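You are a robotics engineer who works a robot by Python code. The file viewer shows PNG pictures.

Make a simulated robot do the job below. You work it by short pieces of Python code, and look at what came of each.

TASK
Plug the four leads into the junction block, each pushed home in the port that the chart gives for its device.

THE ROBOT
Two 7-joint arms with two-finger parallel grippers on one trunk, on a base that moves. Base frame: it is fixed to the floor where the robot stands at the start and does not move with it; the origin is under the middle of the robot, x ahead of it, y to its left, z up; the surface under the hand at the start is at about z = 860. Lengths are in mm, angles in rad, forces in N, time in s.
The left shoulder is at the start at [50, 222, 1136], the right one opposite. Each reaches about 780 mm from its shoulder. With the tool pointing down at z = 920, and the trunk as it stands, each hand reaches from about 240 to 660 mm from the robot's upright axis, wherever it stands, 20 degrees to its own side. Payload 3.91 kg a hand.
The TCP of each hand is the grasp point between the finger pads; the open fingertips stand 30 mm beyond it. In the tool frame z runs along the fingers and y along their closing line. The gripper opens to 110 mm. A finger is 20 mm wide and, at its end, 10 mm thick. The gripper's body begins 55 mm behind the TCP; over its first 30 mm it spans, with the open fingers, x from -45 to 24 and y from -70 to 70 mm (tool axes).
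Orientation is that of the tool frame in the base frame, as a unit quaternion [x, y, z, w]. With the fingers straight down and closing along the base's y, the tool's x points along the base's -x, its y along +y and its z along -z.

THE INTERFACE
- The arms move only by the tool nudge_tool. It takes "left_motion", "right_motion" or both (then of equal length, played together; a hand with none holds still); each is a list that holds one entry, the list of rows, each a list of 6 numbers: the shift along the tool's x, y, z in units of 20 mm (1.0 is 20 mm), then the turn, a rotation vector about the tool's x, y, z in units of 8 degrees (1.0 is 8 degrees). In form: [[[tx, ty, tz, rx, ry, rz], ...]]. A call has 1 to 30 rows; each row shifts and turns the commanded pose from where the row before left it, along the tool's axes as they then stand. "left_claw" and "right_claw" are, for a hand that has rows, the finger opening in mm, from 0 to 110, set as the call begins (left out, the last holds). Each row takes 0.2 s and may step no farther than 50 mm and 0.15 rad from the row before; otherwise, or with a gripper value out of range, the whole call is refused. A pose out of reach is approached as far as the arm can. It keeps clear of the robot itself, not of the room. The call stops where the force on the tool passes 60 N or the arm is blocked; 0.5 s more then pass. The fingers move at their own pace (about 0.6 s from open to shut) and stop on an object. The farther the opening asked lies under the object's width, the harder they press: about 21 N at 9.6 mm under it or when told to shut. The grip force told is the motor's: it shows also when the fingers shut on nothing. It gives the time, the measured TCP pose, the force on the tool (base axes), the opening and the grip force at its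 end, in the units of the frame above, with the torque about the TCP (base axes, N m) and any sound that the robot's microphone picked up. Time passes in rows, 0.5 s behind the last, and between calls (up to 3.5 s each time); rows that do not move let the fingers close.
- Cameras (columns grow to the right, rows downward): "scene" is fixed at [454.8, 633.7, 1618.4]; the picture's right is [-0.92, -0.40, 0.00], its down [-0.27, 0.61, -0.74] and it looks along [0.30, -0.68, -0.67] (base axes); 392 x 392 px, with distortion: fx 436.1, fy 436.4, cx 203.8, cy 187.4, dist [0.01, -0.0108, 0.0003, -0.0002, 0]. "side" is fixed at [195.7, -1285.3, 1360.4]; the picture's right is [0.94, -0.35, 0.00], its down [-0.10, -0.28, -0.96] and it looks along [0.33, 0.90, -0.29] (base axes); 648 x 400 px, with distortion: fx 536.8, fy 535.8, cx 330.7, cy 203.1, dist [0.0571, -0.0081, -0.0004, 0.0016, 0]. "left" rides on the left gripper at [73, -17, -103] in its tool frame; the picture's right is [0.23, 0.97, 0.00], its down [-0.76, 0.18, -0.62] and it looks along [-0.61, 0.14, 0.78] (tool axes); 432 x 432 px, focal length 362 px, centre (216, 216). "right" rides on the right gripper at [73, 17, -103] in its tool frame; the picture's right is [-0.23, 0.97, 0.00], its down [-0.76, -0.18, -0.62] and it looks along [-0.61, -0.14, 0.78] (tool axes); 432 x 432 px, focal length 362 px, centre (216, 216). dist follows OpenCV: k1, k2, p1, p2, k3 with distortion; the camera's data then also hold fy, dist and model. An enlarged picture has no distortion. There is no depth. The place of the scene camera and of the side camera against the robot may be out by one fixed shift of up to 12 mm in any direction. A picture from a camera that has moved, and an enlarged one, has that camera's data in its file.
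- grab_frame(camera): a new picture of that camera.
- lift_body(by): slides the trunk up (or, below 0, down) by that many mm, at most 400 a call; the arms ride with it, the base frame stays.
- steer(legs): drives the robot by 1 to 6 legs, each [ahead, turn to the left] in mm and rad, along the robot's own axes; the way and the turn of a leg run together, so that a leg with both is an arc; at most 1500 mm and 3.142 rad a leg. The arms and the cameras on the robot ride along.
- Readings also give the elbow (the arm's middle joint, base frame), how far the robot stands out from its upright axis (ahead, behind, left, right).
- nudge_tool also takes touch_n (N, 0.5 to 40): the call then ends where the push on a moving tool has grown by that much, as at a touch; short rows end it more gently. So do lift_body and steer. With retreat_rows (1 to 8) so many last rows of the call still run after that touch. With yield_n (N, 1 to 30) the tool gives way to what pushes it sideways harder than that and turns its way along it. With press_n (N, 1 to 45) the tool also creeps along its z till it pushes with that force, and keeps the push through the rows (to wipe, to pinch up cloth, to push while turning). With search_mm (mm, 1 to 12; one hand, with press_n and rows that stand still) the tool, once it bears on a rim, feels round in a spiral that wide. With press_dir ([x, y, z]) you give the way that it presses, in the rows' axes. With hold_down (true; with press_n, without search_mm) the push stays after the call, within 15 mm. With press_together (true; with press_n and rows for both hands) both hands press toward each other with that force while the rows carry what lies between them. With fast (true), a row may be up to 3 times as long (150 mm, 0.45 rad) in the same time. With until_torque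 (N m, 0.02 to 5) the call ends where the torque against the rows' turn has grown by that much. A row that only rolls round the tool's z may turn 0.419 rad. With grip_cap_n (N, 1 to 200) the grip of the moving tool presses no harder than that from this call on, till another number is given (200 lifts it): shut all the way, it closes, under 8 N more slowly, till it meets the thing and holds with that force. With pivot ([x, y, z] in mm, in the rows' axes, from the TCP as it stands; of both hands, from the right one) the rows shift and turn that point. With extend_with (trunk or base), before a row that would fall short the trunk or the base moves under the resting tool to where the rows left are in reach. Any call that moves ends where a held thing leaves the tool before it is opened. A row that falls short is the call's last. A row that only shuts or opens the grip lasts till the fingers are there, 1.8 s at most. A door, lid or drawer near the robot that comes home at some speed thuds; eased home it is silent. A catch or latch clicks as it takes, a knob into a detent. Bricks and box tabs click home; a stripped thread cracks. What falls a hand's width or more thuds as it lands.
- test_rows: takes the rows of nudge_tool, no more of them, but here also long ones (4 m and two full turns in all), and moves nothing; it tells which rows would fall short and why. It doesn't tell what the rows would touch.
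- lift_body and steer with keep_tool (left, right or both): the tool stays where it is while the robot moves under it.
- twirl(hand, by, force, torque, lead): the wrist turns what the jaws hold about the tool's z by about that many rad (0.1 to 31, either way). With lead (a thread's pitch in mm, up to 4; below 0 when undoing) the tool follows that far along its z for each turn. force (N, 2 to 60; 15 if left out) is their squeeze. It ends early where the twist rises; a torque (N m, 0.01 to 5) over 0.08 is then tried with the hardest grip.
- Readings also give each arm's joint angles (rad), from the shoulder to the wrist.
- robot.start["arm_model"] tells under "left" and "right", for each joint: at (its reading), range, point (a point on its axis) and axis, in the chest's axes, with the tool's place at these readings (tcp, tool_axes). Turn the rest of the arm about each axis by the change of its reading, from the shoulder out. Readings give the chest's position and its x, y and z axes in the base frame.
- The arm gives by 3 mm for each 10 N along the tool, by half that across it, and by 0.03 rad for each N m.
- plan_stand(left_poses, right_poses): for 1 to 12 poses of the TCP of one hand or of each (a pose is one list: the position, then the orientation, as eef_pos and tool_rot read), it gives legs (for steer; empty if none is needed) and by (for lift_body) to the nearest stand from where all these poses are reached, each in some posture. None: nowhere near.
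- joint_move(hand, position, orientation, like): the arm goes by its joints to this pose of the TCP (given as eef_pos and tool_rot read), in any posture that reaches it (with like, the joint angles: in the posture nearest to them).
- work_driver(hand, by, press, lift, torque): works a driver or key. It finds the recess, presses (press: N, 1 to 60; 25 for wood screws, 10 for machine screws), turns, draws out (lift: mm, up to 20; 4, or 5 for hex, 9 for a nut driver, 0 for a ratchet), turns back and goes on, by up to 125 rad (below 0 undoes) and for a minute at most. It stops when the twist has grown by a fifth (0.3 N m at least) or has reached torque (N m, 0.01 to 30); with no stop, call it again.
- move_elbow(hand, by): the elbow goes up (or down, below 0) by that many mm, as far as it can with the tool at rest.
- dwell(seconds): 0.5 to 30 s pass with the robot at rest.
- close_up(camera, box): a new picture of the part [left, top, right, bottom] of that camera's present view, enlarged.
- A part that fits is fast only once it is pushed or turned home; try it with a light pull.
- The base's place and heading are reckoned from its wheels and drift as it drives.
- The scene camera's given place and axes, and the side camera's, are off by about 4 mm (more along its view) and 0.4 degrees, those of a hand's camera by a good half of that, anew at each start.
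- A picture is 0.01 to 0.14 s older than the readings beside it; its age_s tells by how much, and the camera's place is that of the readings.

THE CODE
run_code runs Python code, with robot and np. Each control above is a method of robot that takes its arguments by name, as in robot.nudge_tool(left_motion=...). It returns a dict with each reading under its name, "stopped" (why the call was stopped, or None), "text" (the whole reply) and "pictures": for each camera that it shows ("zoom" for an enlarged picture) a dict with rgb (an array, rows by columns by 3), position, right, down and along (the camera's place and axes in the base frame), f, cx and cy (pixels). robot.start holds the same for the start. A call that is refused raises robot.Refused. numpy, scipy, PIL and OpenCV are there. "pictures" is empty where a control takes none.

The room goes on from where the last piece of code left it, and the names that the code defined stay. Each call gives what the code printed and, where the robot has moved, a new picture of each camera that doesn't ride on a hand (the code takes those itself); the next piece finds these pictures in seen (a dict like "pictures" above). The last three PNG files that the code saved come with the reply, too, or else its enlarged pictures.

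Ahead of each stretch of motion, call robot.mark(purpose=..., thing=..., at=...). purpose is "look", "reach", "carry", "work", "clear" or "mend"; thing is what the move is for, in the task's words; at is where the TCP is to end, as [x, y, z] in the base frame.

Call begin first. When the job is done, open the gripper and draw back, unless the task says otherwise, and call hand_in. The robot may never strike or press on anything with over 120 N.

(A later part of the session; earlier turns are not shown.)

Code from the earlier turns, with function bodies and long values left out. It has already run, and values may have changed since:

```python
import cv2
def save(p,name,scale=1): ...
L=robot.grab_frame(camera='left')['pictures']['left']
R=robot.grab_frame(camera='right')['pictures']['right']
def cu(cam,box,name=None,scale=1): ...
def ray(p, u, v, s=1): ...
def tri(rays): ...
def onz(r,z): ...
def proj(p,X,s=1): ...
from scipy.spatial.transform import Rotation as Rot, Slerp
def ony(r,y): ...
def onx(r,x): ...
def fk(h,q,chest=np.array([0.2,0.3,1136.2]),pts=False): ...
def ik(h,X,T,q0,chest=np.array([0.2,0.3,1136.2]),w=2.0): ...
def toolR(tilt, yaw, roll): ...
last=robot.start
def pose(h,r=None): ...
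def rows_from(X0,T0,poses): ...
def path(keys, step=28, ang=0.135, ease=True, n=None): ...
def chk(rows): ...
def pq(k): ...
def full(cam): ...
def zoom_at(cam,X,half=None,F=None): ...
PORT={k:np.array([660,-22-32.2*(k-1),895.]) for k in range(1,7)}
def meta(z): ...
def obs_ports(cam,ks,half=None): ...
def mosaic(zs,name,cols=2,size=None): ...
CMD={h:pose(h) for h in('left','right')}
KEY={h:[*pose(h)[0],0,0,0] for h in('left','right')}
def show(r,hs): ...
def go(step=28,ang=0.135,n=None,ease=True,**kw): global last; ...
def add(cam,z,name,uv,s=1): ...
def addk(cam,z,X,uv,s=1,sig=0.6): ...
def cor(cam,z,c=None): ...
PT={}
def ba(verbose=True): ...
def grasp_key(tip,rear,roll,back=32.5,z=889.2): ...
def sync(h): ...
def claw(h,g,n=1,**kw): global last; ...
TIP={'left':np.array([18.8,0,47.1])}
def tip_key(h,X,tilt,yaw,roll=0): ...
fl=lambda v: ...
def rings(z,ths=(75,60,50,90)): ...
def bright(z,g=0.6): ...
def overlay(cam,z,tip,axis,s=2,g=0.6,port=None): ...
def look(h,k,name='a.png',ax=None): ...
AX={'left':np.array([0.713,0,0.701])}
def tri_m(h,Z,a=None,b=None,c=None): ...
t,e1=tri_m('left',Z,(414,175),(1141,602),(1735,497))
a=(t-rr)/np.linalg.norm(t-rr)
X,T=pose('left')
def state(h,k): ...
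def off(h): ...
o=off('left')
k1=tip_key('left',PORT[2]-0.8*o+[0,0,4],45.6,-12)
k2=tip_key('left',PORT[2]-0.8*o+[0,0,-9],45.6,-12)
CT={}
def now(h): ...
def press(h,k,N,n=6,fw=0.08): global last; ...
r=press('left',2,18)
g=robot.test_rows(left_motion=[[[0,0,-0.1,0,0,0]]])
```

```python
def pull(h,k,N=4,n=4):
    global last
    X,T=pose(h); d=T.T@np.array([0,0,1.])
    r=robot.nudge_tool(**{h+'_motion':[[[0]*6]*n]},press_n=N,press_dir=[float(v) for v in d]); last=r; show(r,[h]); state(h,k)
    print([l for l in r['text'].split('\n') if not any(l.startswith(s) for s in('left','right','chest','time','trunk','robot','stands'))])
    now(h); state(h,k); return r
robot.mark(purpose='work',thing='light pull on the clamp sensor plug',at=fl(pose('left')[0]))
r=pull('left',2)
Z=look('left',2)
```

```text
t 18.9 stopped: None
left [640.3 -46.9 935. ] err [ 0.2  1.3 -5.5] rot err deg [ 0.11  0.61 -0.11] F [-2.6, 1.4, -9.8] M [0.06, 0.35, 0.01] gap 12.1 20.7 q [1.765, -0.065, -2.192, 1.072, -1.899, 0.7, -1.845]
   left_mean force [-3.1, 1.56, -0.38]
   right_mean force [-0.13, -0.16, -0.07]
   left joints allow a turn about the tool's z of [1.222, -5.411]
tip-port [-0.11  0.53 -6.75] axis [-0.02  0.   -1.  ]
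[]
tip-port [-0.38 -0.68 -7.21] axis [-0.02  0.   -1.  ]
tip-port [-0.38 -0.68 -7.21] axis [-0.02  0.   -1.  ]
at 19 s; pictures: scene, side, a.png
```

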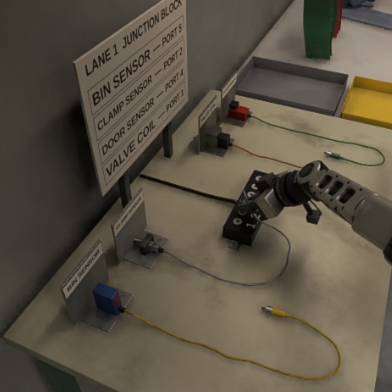

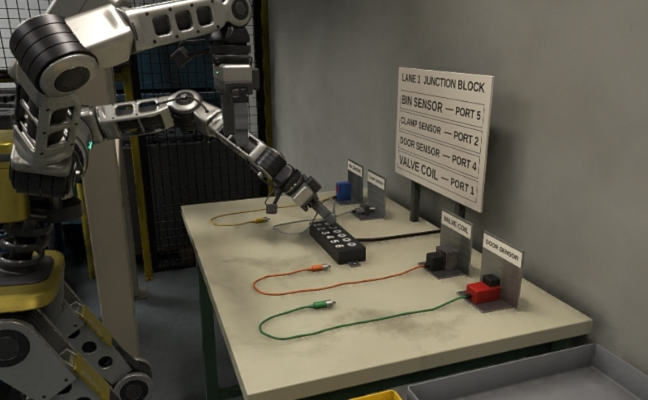

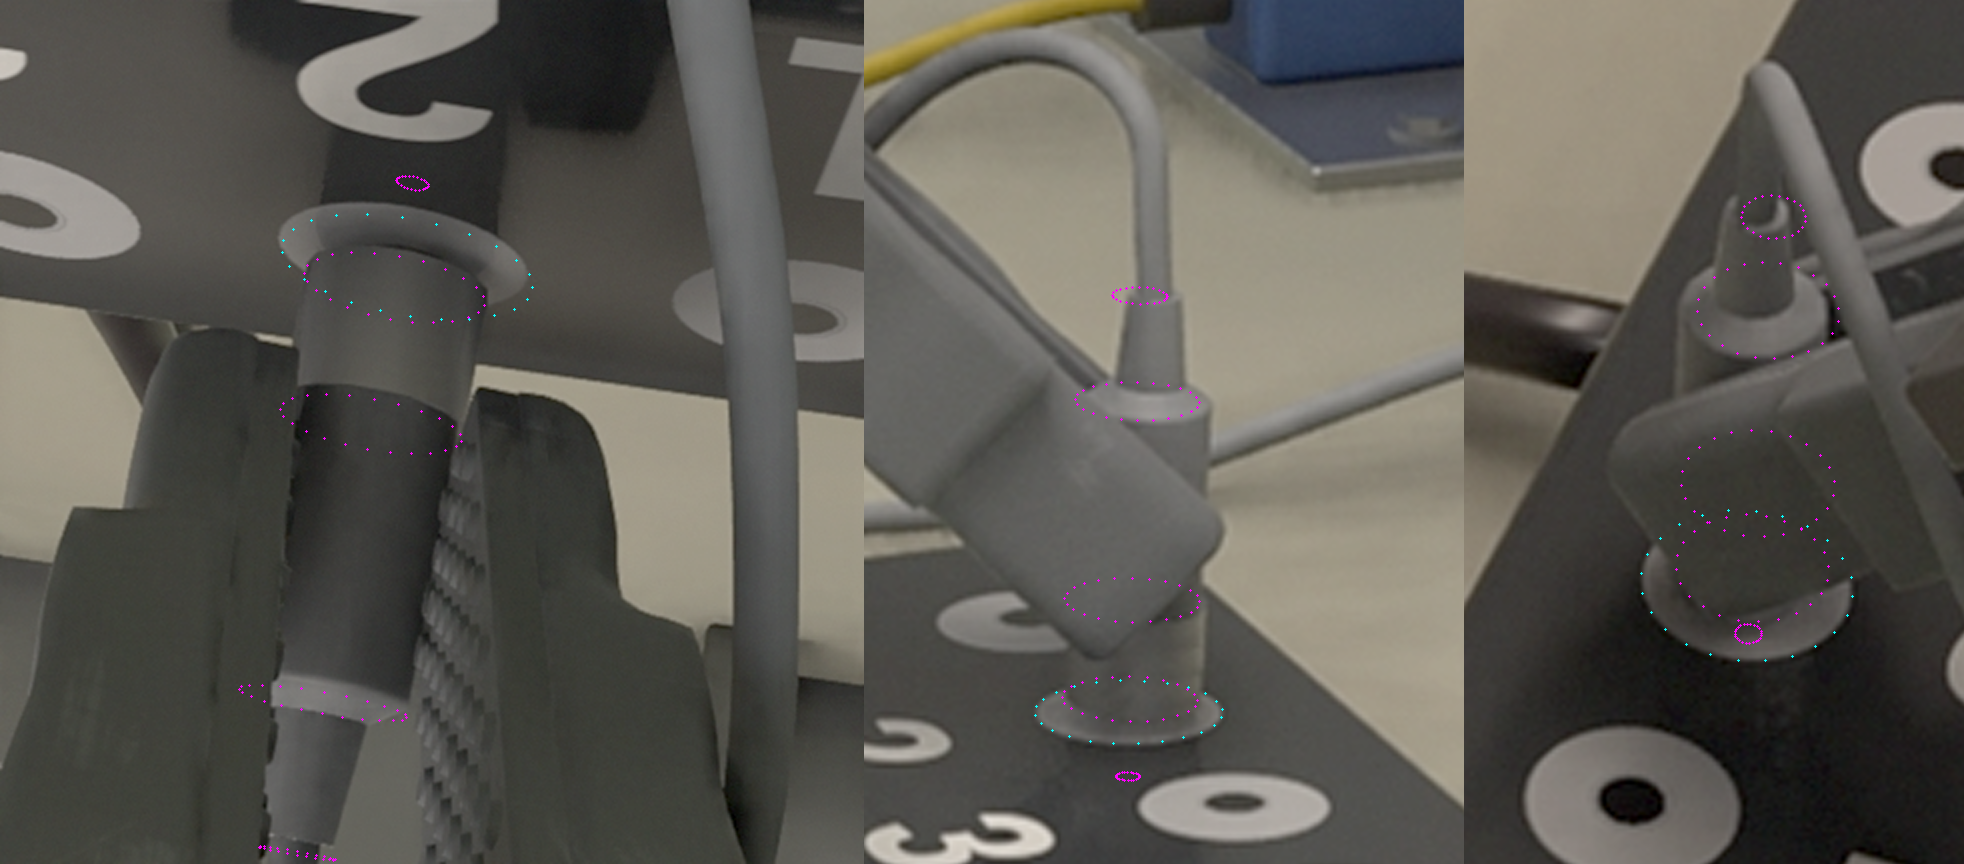

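```python
robot.mark(purpose='clear',thing='plug of the clamp sensor lead',at=fl(pose('left')[0]))
r=claw('left',24); now('left')
Z=look('left',2)
```

```text
t 20.3 stopped: None
left [642.3 -49.  935.9] err [ 2.2 -0.8 -4.6] rot err deg [ 0.12  0.76 -0.1 ] F [-0.2, 0.2, -0.6] M [0.01, 0.02, 0.01] gap 24.4 0.1 q [1.761, -0.065, -2.189, 1.066, -1.894, 0.7, -1.854]
   left_mean force [-0.13, 0.26, -0.51]
   right_mean force [-0.11, -0.24, 0.13]
   left joints allow a turn about the tool's z of [1.222, -5.411]
tip-port [ 0.45 -1.07 -6.8 ] axis [-0.02  0.   -1.  ]
at 20 s; pictures: scene, side, a.png
```

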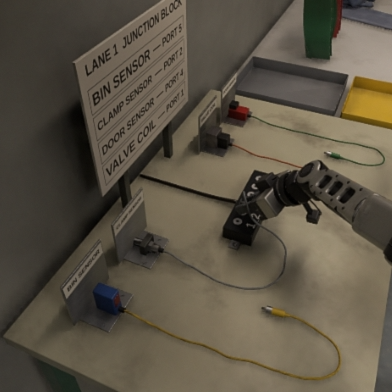

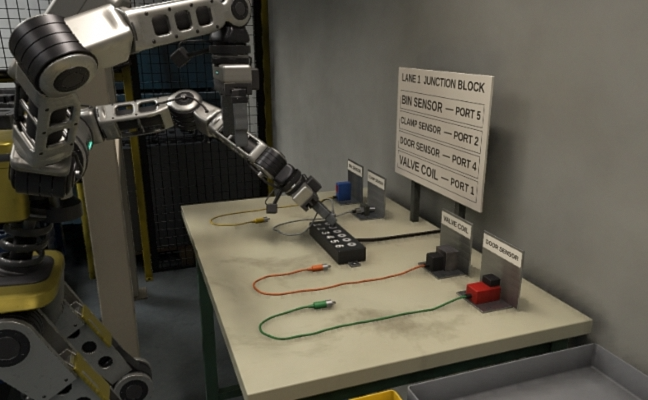

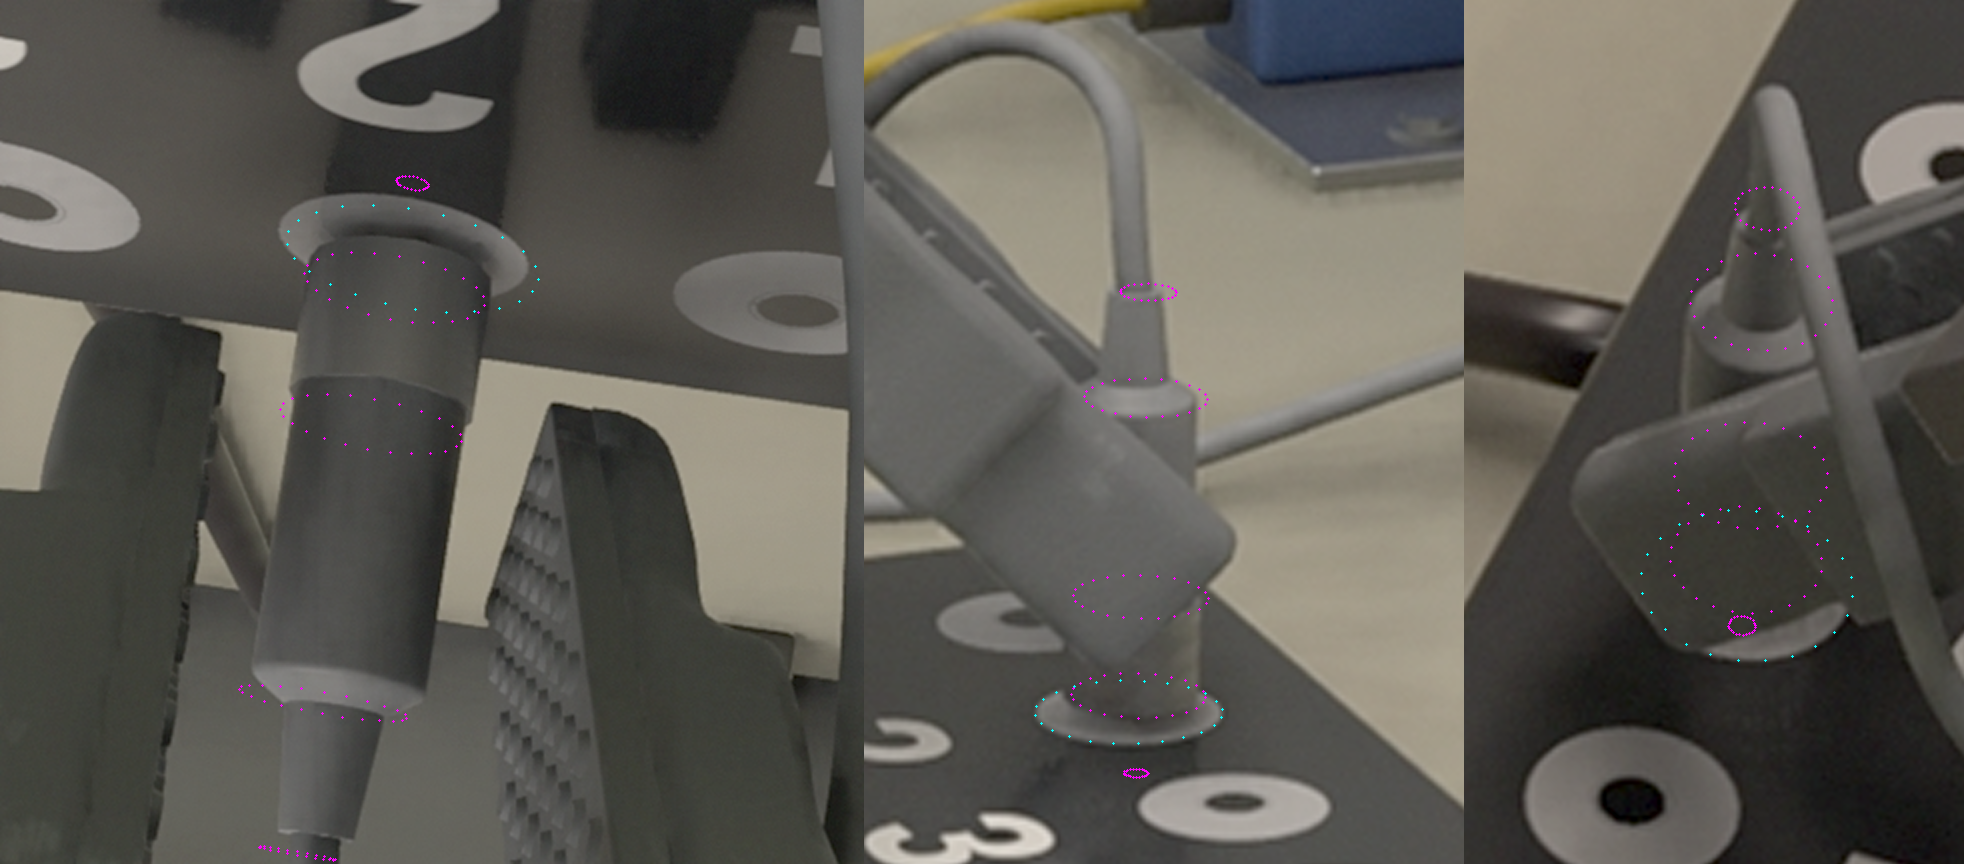

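```python
robot.mark(purpose='mend',thing='press the clamp sensor plug home in port 2',at=fl(pose('left')[0]-[0,0,3]))
r=claw('left',0)
r=press('left',2,20,n=6,fw=-0.08)
Z=look('left',2)
```

```text
t 20.9 stopped: None
left [642.2 -49.  935.7] err [ 2.1 -0.8 -4.8] rot err deg [ 0.12  0.76 -0.1 ] F [0.0, -0.2, -0.8] M [0.01, -0.04, -0.03] gap 12.5 20.3 q [1.761, -0.065, -2.19, 1.066, -1.895, 0.7, -1.854]
   left_mean force [-0.09, -0.07, 0.31]
   right_mean force [-0.29, 0.26, 0.19]
   left joints allow a turn about the tool's z of [1.222, -5.411]
t 22.3 stopped: None
left [640.2 -47.6 932.5] err [ 0.1  0.6 -8. ] rot err deg [-0.25 -1.37 -0.05] F [-4.4, 2.3, 21.3] M [-0.03, -0.16, 0.04] gap 12.5 20.7 q [1.758, -0.065, -2.211, 1.089, -1.983, 0.684, -1.759]
   left_mean force [-3.59, 1.41, 13.72]
   right_mean force [0.01, -0.09, 0.02]
   left joints allow a turn about the tool's z of [1.222, -5.411]
tip-port [ 1.36 -0.43 -8.48] axis [ 0.01 -0.   -1.  ]
[]
tip-port [-0.37 -0.46 -8.65] axis [ 0.01 -0.   -1.  ]
tip-port [-0.37 -0.46 -8.65] axis [ 0.01 -0.   -1.  ]
at 22 s; pictures: scene, side, a.png
```

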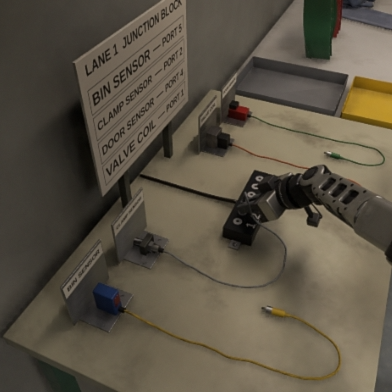

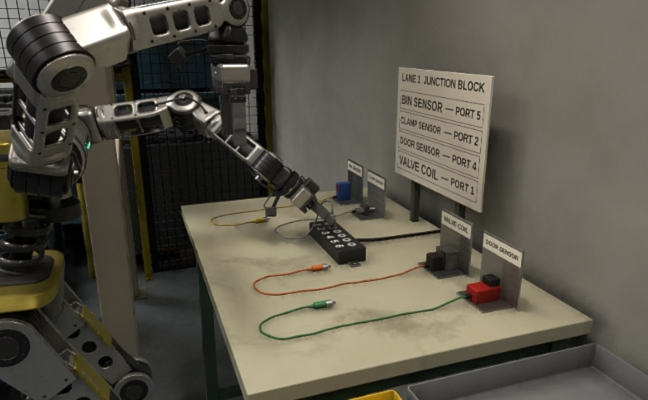

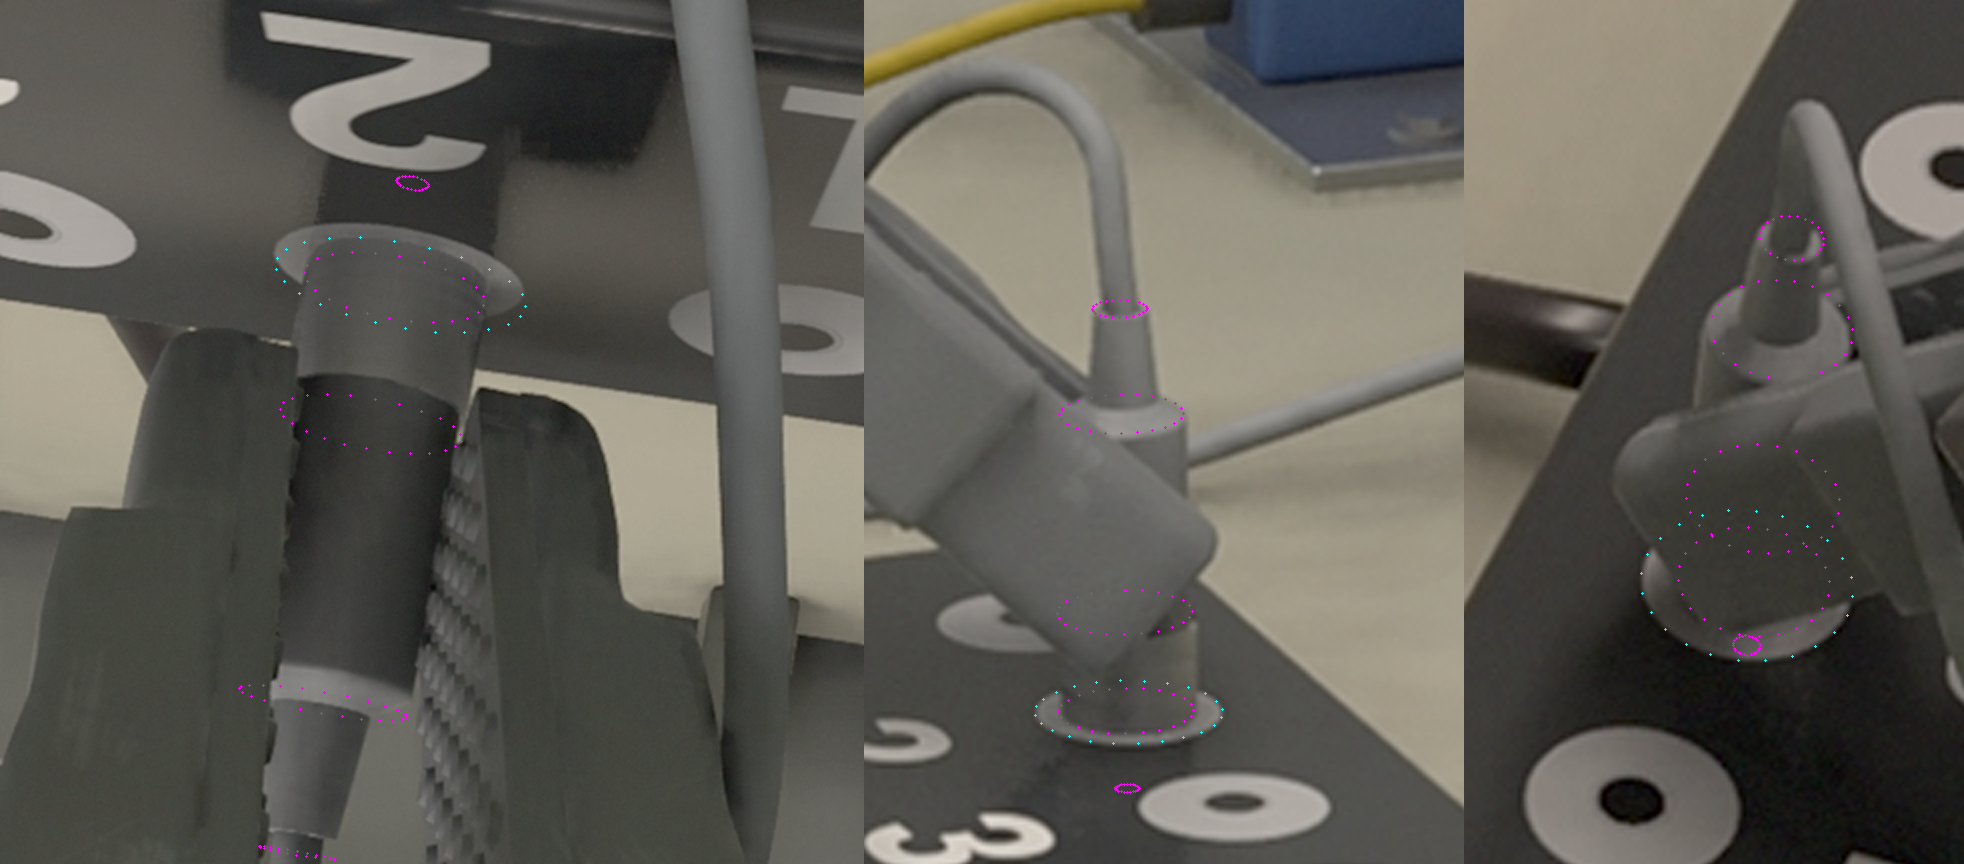

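```python
def shift(h,d,k=None,n=1,still=3,**kw):
    global last
    X,T=pose(h); v=T.T@np.array(d,float)/20/n
    r=robot.nudge_tool(**{h+'_motion':[[[float(x) for x in v]+[0,0,0]]*n+[[0]*6]*still]},**kw); last=r; show(r,[h])
    if k: state(h,k); now(h); state(h,k)
    return r
robot.mark(purpose='work',thing='light pull on the clamp sensor plug',at=fl(pose('left')[0]))
r=shift('left',[0,0,0.9],2)
```

```text
t 23.2 stopped: None
left [640.4 -47.5 932.5] err [ 0.3  0.7 -8. ] rot err deg [-0.14 -1.23 -0.25] F [-4.1, 2.0, 19.2] M [-0.07, -0.17, 0.03] gap 12.5 20.8 q [1.745, -0.052, -2.183, 1.089, -1.991, 0.695, -1.784]
   left_mean force [-3.62, 2.07, 18.7]
   right_mean force [0.02, -0.18, -0.59]
   left joints allow a turn about the tool's z of [1.222, -5.411]
tip-port [ 1.43 -0.33 -8.55] axis [ 0.01 -0.   -1.  ]
tip-port [-0.18 -0.72 -8.81] axis [ 0.01 -0.   -1.  ]
at 23 s; pictures: scene, side
```

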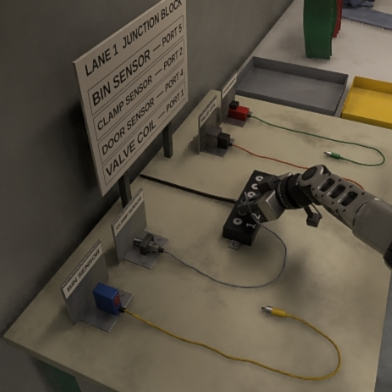

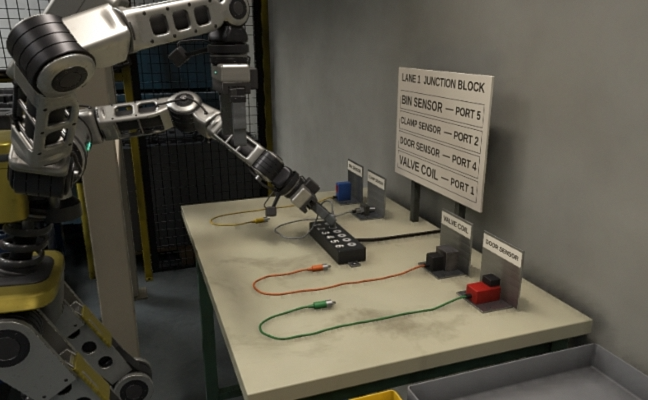

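```python
r=shift('left',[-0.6,0.3,4.7],2,n=2)
```

```text
t 24.3 stopped: None
left [640.7 -47.6 932.7] err [ 0.6  0.6 -7.8] rot err deg [-0.02 -0.88 -0.46] F [-2.3, 0.8, 11.6] M [-0.04, -0.12, 0.02] gap 12.5 21.1 q [1.747, -0.052, -2.18, 1.087, -1.977, 0.698, -1.798]
   left_mean force [-1.84, 1.02, 11.55]
   right_mean force [-0.27, 0.05, 0.0]
   left joints allow a turn about the tool's z of [1.222, -5.411]
tip-port [ 1.43 -0.41 -8.49] axis [ 0.01  0.   -1.  ]
tip-port [ 0.24  0.25 -9.25] axis [ 0.  0. -1.]
at 24 s; pictures: scene, side
```

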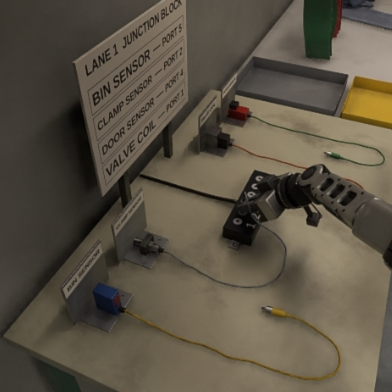

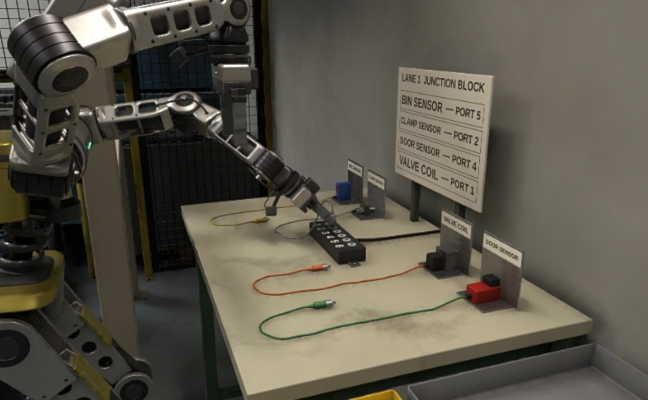

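```python
r=shift('left',[-0.6,0.3,8.0],2,n=3)
Z=look('left',2)
```

```text
t 25.6 stopped: None
left [640.1 -47.1 934. ] err [ 0.   1.1 -6.5] rot err deg [ 0.05 -0.26 -0.47] F [4.0, -2.0, 0.5] M [-0.05, -0.14, 0.02] gap 12.5 20.5 q [1.752, -0.051, -2.176, 1.091, -1.965, 0.702, -1.808]
   left_mean force [3.46, -1.27, 0.18]
   right_mean force [-0.22, -0.3, -0.4]
   left joints allow a turn about the tool's z of [1.222, -5.411]
tip-port [ 0.35  0.14 -7.43] axis [-0.01  0.   -1.  ]
tip-port [-0.13 -0.96 -9.78] axis [-0.01  0.   -1.  ]
tip-port [-0.13 -0.96 -9.78] axis [-0.01  0.   -1.  ]
at 26 s; pictures: scene, side, a.png
```

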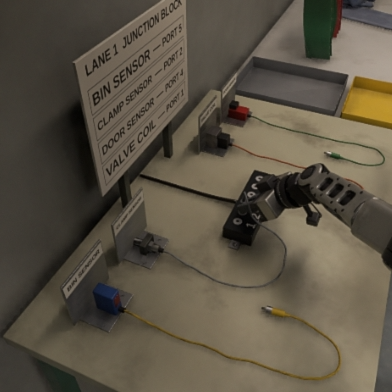

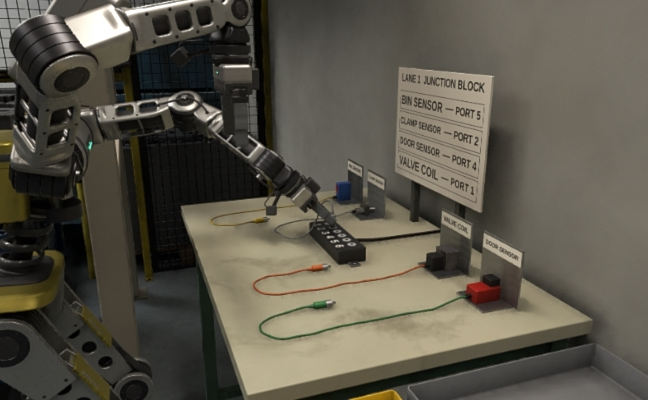

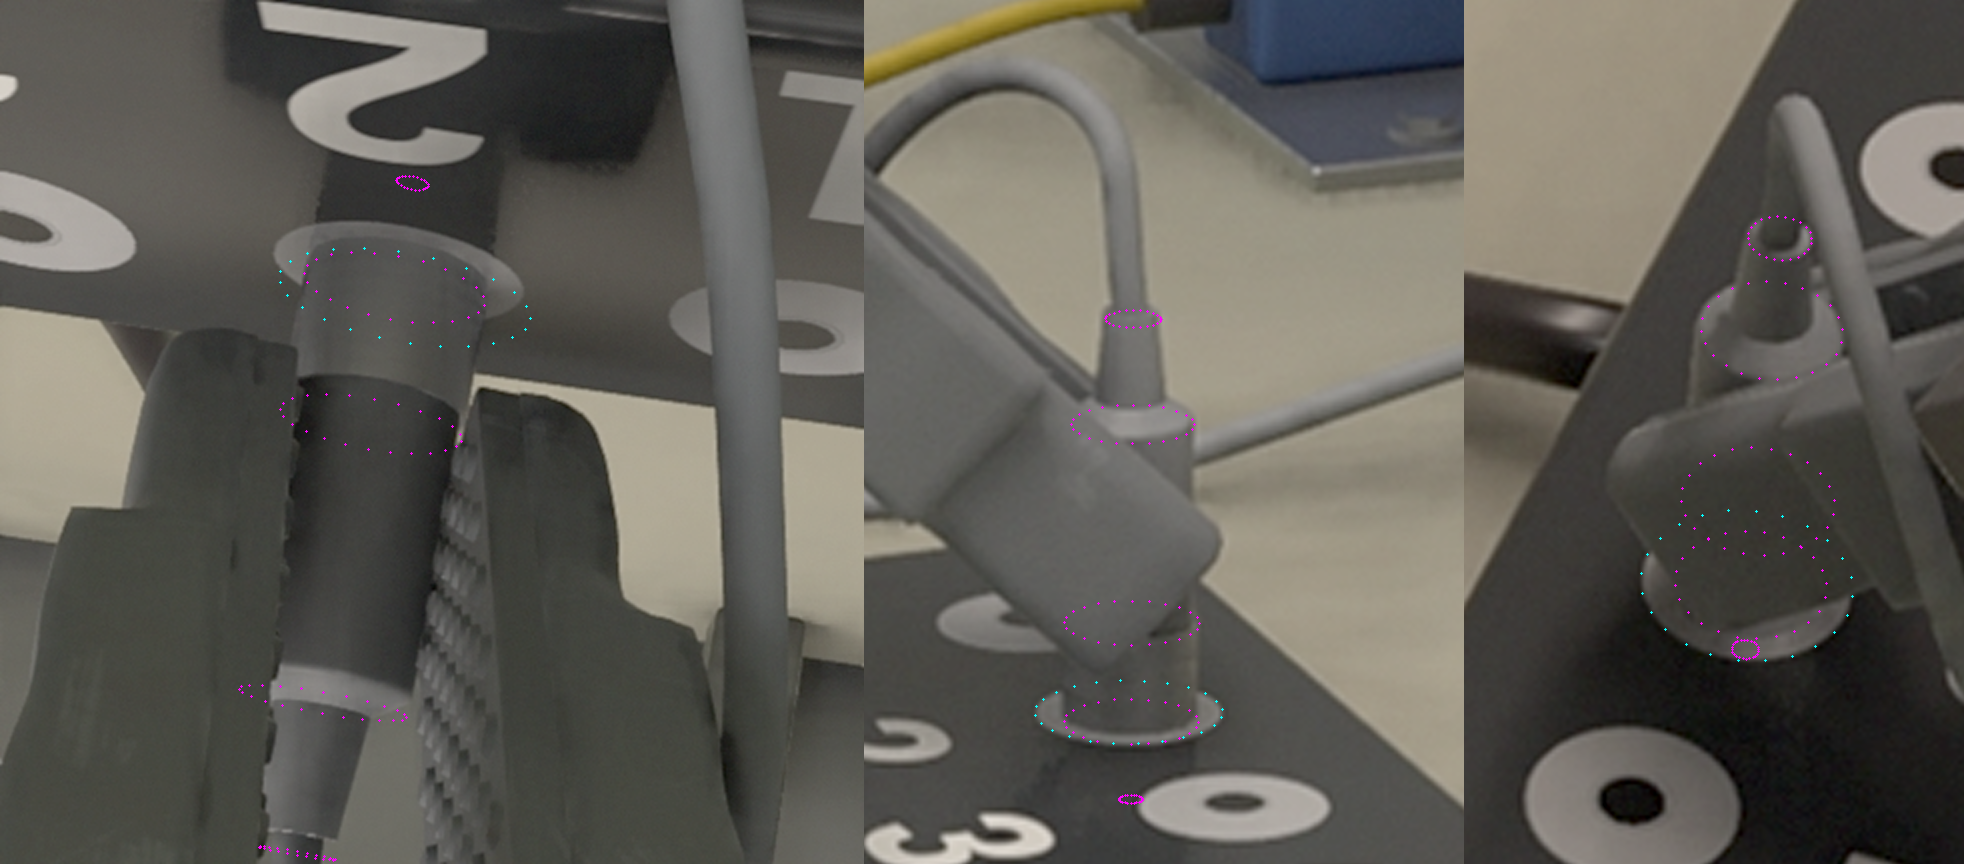

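```python
Z0=Z
r=shift('left',[0.8,-0.3,2.2],2)
Z=look('left',2,'b.png')
def crop(z,X,w=50,h=100,s=5):
    u,v=proj(cor('side',z),X); u=int(u);v=int(v)
    return cv2.resize(bright(z)[max(0,v-h):v+h,u-w:u+w],None,fx=s,fy=s,interpolation=cv2.INTER_CUBIC)
save(np.hstack([crop(Z0['side'],PORT[2]+[0,0,25]),crop(Z['side'],PORT[2]+[0,0,25])]),'a.png')
```

```text
t 26.5 stopped: None
left [640.2 -47.1 934.1] err [ 0.1  1.1 -6.4] rot err deg [ 0.07 -0.16 -0.22] F [4.0, -3.0, -1.4] M [-0.08, -0.13, -0.02] gap 12.5 21.1 q [1.752, -0.051, -2.176, 1.091, -1.958, 0.703, -1.815]
   left_mean force [3.94, -1.31, 0.03]
   right_mean force [-0.17, -0.26, -0.07]
   left joints allow a turn about the tool's z of [1.222, -5.411]
tip-port [ 0.39  0.26 -7.37] axis [-0.01  0.   -1.  ]
tip-port [ 1.13 -0.92 -8.63] axis [-0.01  0.   -1.  ]
tip-port [ 1.13 -0.92 -8.63] axis [-0.01  0.   -1.  ]
at 27 s; pictures: scene, side, b.png, a.png
```

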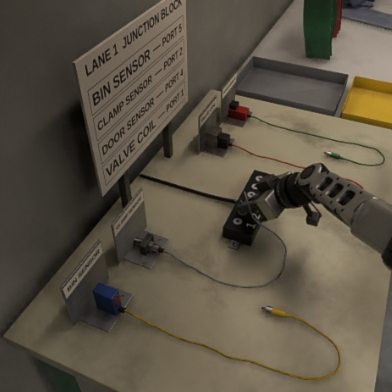

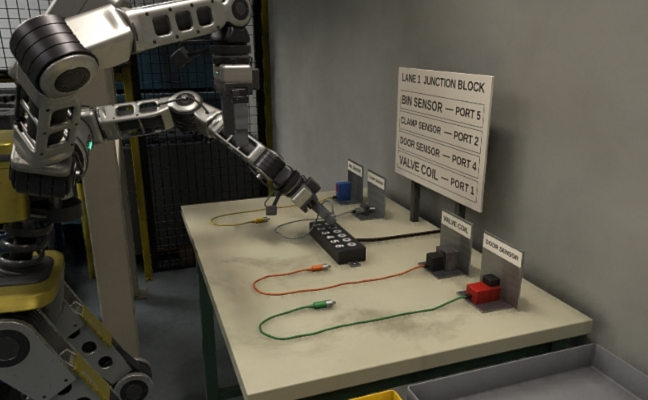

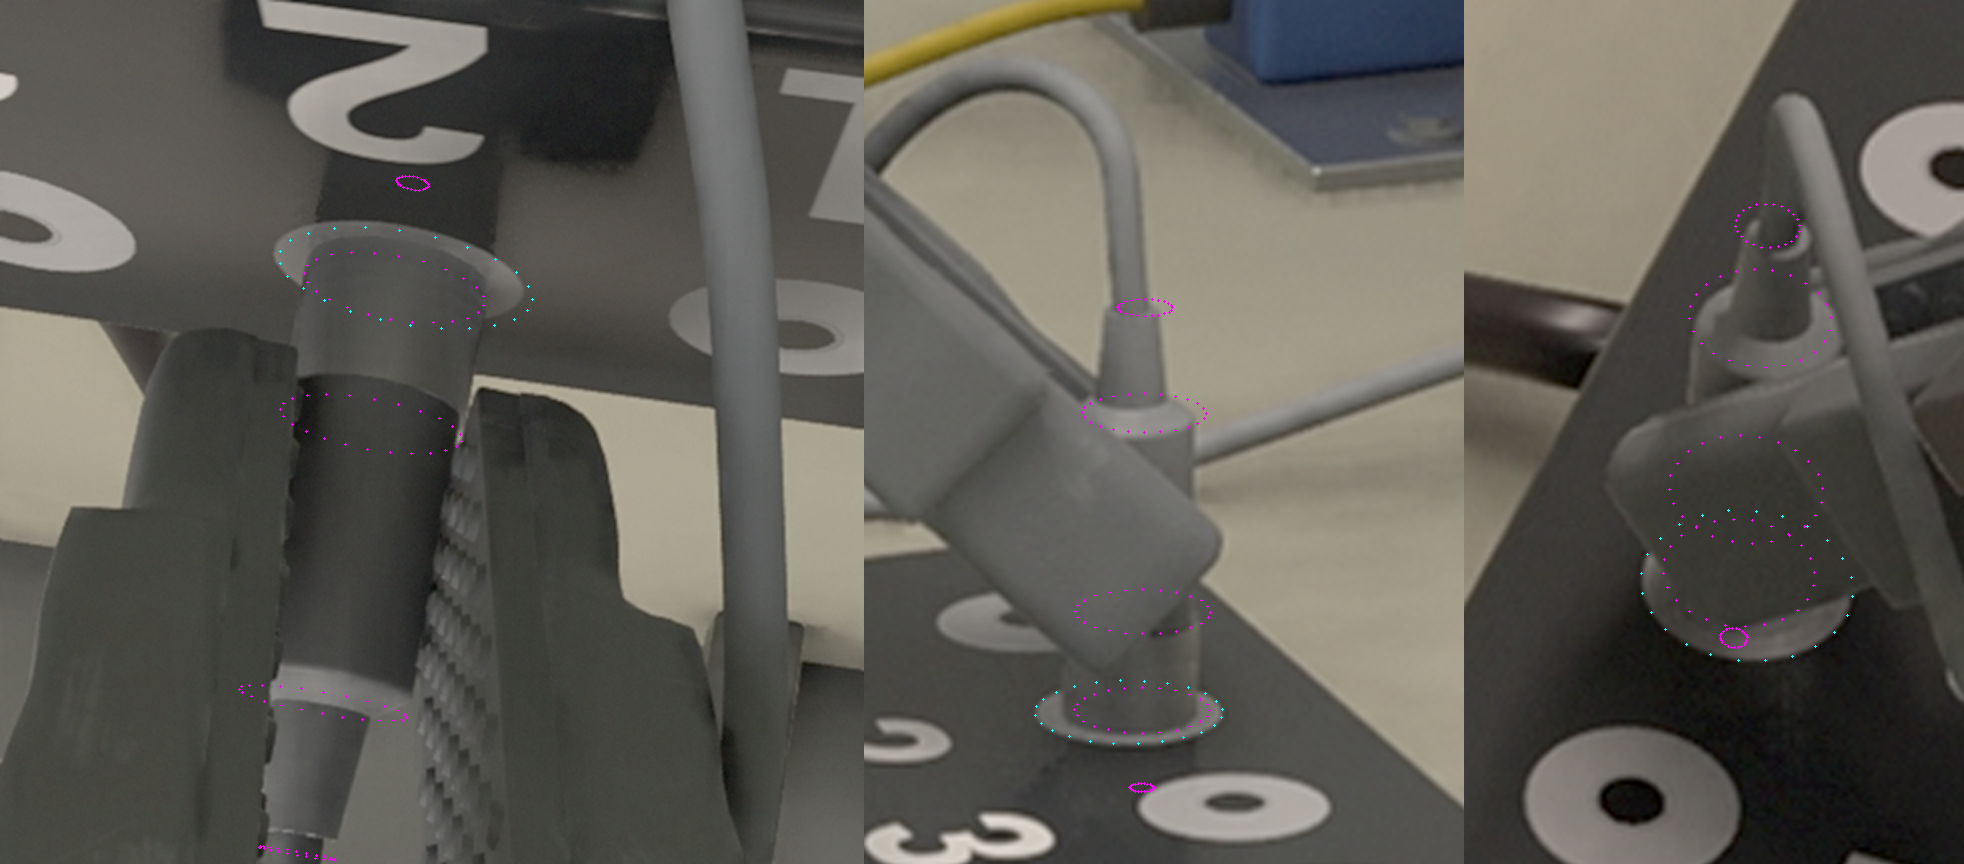

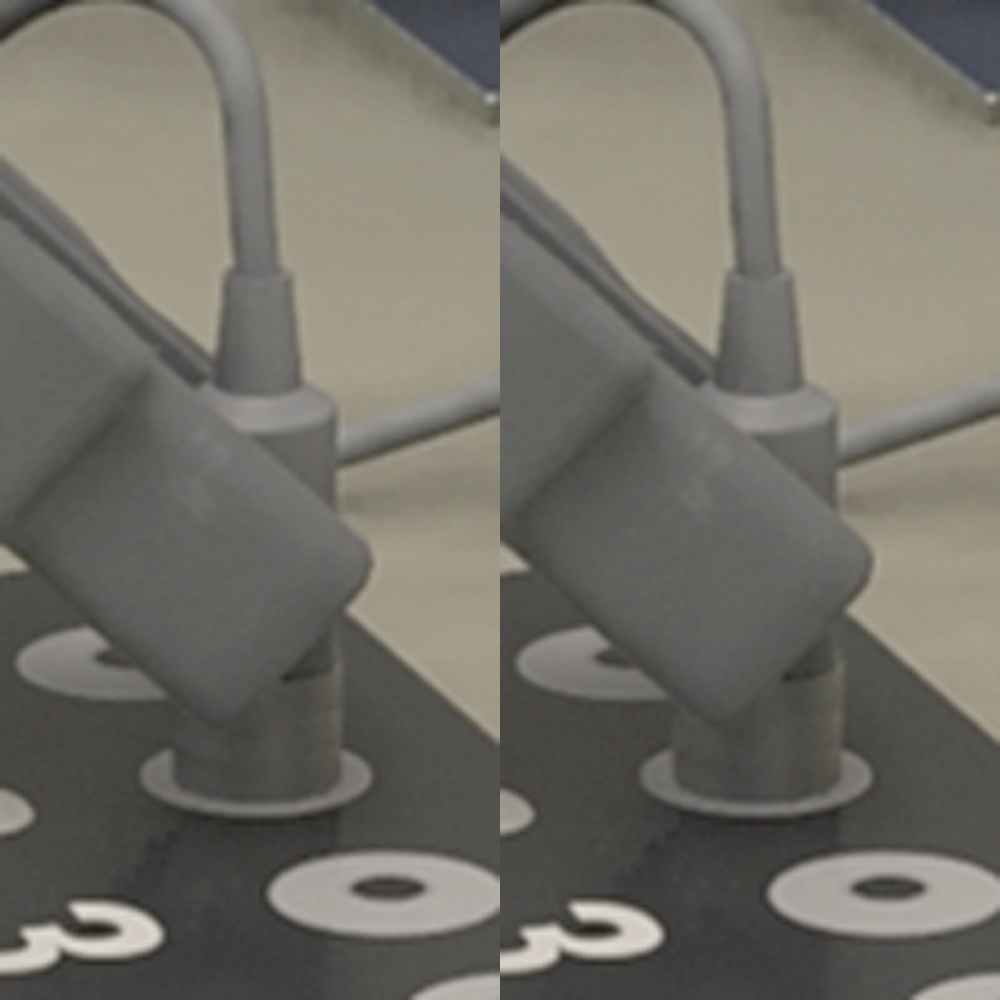

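```python
print(last['chest position'],last['chest axes'],last['robot x, y, heading'])
r=shift('left',[0.8,-0.3,2.0],2)
print(last['chest position'],last['chest axes'],last['robot x, y, heading'])
zs=zoom_at('side',PORT[2]+[0,0,25])
save(np.hstack([crop(Z0['side'],PORT[2]+[0,0,25]),crop(zs,PORT[2]+[0,0,25])]),'a.png')
```

```text
[0.1, 0.1, 1135.8] [[1.0, 0.0, -0.0008], [0.0, 1.0, 0.0002], [0.0008, -0.0002, 1.0]] [-1.4, 1.4, 0.001]
t 27.4 stopped: None
left [640.5 -48.6 933.9] err [ 0.4 -0.4 -6.6] rot err deg [ 0.23  0.49 -0.42] F [0.0, -0.4, -6.2] M [0.03, 0.18, -0.02] gap 12.5 20.6 q [1.751, -0.052, -2.169, 1.079, -1.936, 0.709, -1.841]
   left_mean force [0.49, -0.57, -4.65]
   right_mean force [-0.03, -0.05, 0.21]
   left joints allow a turn about the tool's z of [1.222, -5.411]
tip-port [ 0.15 -1.19 -7.82] axis [-0.02  0.   -1.  ]
tip-port [-0.13 -0.06 -8.97] axis [-0.02  0.   -1.  ]
[0.3, 0.2, 1135.7] [[1.0, 0.0, -0.001], [0.0, 1.0, 0.0001], [0.001, -0.0001, 1.0]] [-1.4, 1.4, 0.001]
at 27 s; pictures: scene, side, a.png
```

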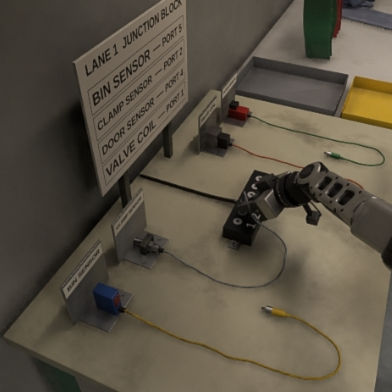

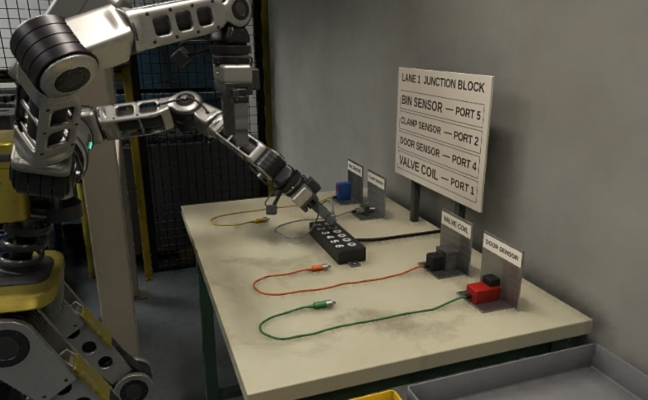

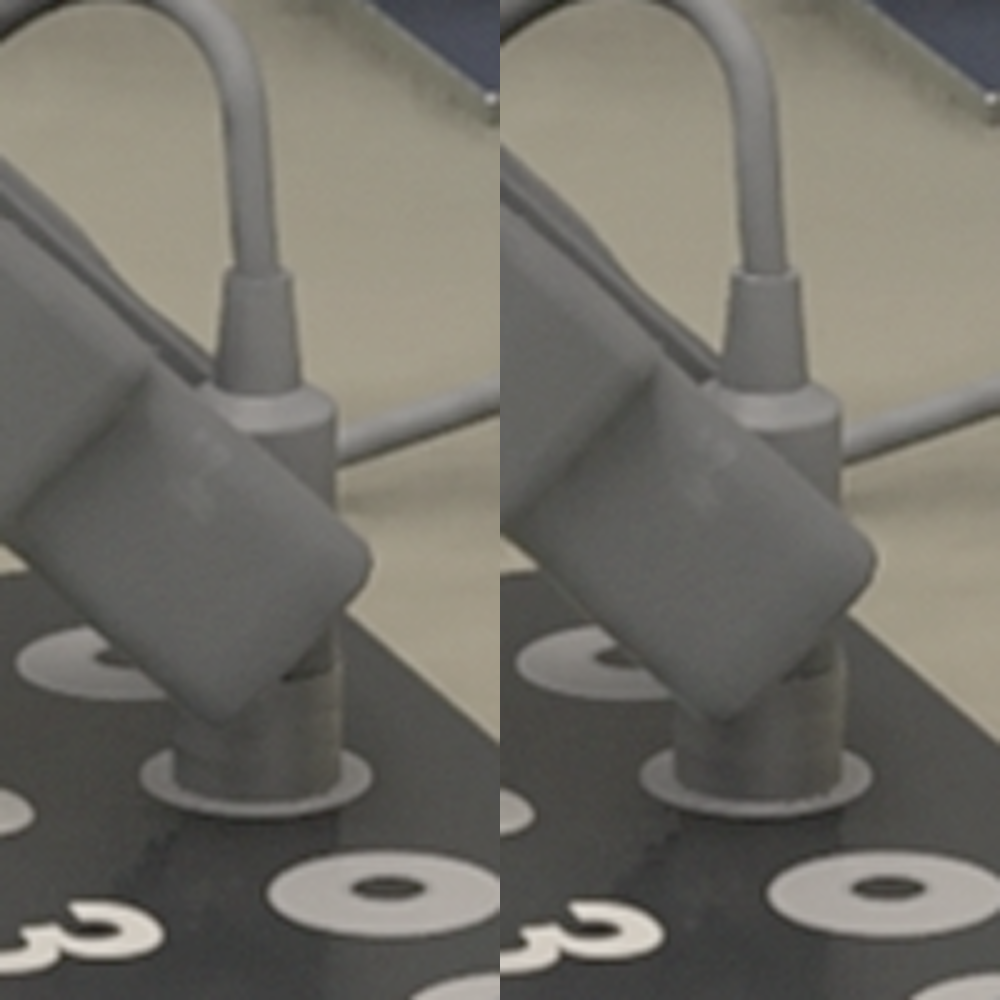

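```python
robot.mark(purpose='clear',thing='plug of the clamp sensor lead',at=[490,146,945])
r=claw('left',24)
X,T=pose('left'); CMD['left']=(X,toolR(45.6,-12,0)); KEY['left']=[*X,45.6,-12,0]
zs=zoom_at('side',PORT[2]+[0,0,25])
ky=grasp_key(PT['yellow_t'],PT['yellow_r'],-180); print(ky)
kp=[ky[0]-10,ky[1]-1,940,45,ky[4],-180]
p1=X-T[:,2]*45; p2=X-T[:,2]*95+[0,8,0]
r=go(left=[[*p1,45.6,-12,0],[*p2,45,-10,-8],[505,90,1010,45,0,-110],kp],step=24)
zs2=zoom_at('side',PORT[2]+[0,0,25])
save(np.hstack([crop(zs,PORT[2]+[0,0,25]),crop(zs2,PORT[2]+[0,0,25])]),'a.png')
cu('scene',[150,130,392,372],'b.png',2.5)
ko=grasp_key(PT['orange_t'],PT['orange_r'],180); print(ko)
qa=np.array(last['right_joint angles'])
qb,e=ik('right',np.array([500,-222,1020]),toolR(45,ko[4],180),[1.8,0.91,-2.05,2.04,-2.42,1.06,1.53]); print(qb,e)
for s in np.linspace(0,1,9):
    x,t,P=fk('right',qa+(qb-qa)*s,pts=True); print(x,t[:,2],P[3])
```

```text
t 28.5 stopped: None
left [641.5 -48.1 934.5] err [ 1.4  0.1 -6. ] rot err deg [ 0.23  0.49 -0.42] F [0.6, -0.7, -0.7] M [-0.03, -0.03, 0.01] gap 23.6 0.1 q [1.751, -0.054, -2.168, 1.077, -1.929, 0.712, -1.847]
   left_mean force [-0.13, 0.36, -1.66]
   right_mean force [0.14, 0.01, 0.06]
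   left joints allow a turn about the tool's z of [1.222, -5.411]
[np.float64(499.34462496139713), np.float64(147.15947981088672), 889.2, 45, np.float64(6.286169726381087), -180]
left rows (30, np.float64(23.2), np.float64(0.131))
t 35.0 stopped: None
left [488.8 146.8 942.8] err [-0.54  0.64  2.8 ] rot err deg [-0.22 -0.13 -0.05] F [0.2, 0.0, 0.2] M [-0.01, -0.05, 0.04] gap 23.6 0.1 q [1.491, 0.744, -1.695, 2.114, -2.51, 1.428, 1.606]
   left joints allow a turn about the tool's z of [5.236, -1.92]
[np.float64(545.6111428958475), np.float64(-221.65067087375013), 889.2, 45, np.float64(-3.769183983471338), 180]
[ 1.97  0.98 -1.97  2.14 -2.2   1.17  1.41] 0.009082057351930234
[ 371.53 -320.46 1216.85] [-0. -0. -1.] [ 115.61 -433.07 1336.49]
[ 355.94 -412.81 1191.25] [ 0.11 -0.02 -0.99] [  62.98 -468.22 1303.98]
[ 344.41 -470.18 1139.56] [ 0.18 -0.02 -0.98] [  32.77 -495.15 1254.6 ]
[ 353.04 -484.51 1077.01] [ 0.22  0.01 -0.97] [  29.82 -512.5  1200.42]
[ 383.48 -458.61 1024.02] [ 0.27  0.03 -0.96] [  52.88 -519.64 1154.51]
[ 424.92 -403.58  994.2 ] [ 0.35  0.03 -0.94] [  94.96 -516.72 1127.82]
[ 462.96 -334.99  989.1 ] [ 0.45  0.01 -0.89] [ 145.01 -504.59 1126.87]
[ 488.21 -269.45 1000.89] [ 0.58 -0.02 -0.82] [ 190.6  -484.6  1152.54]
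[ 500.   -222.   1019.99] [ 0.71 -0.05 -0.71] [ 220.46 -458.3  1200.34]
at 35 s; pictures: scene, side, a.png, b.png
```

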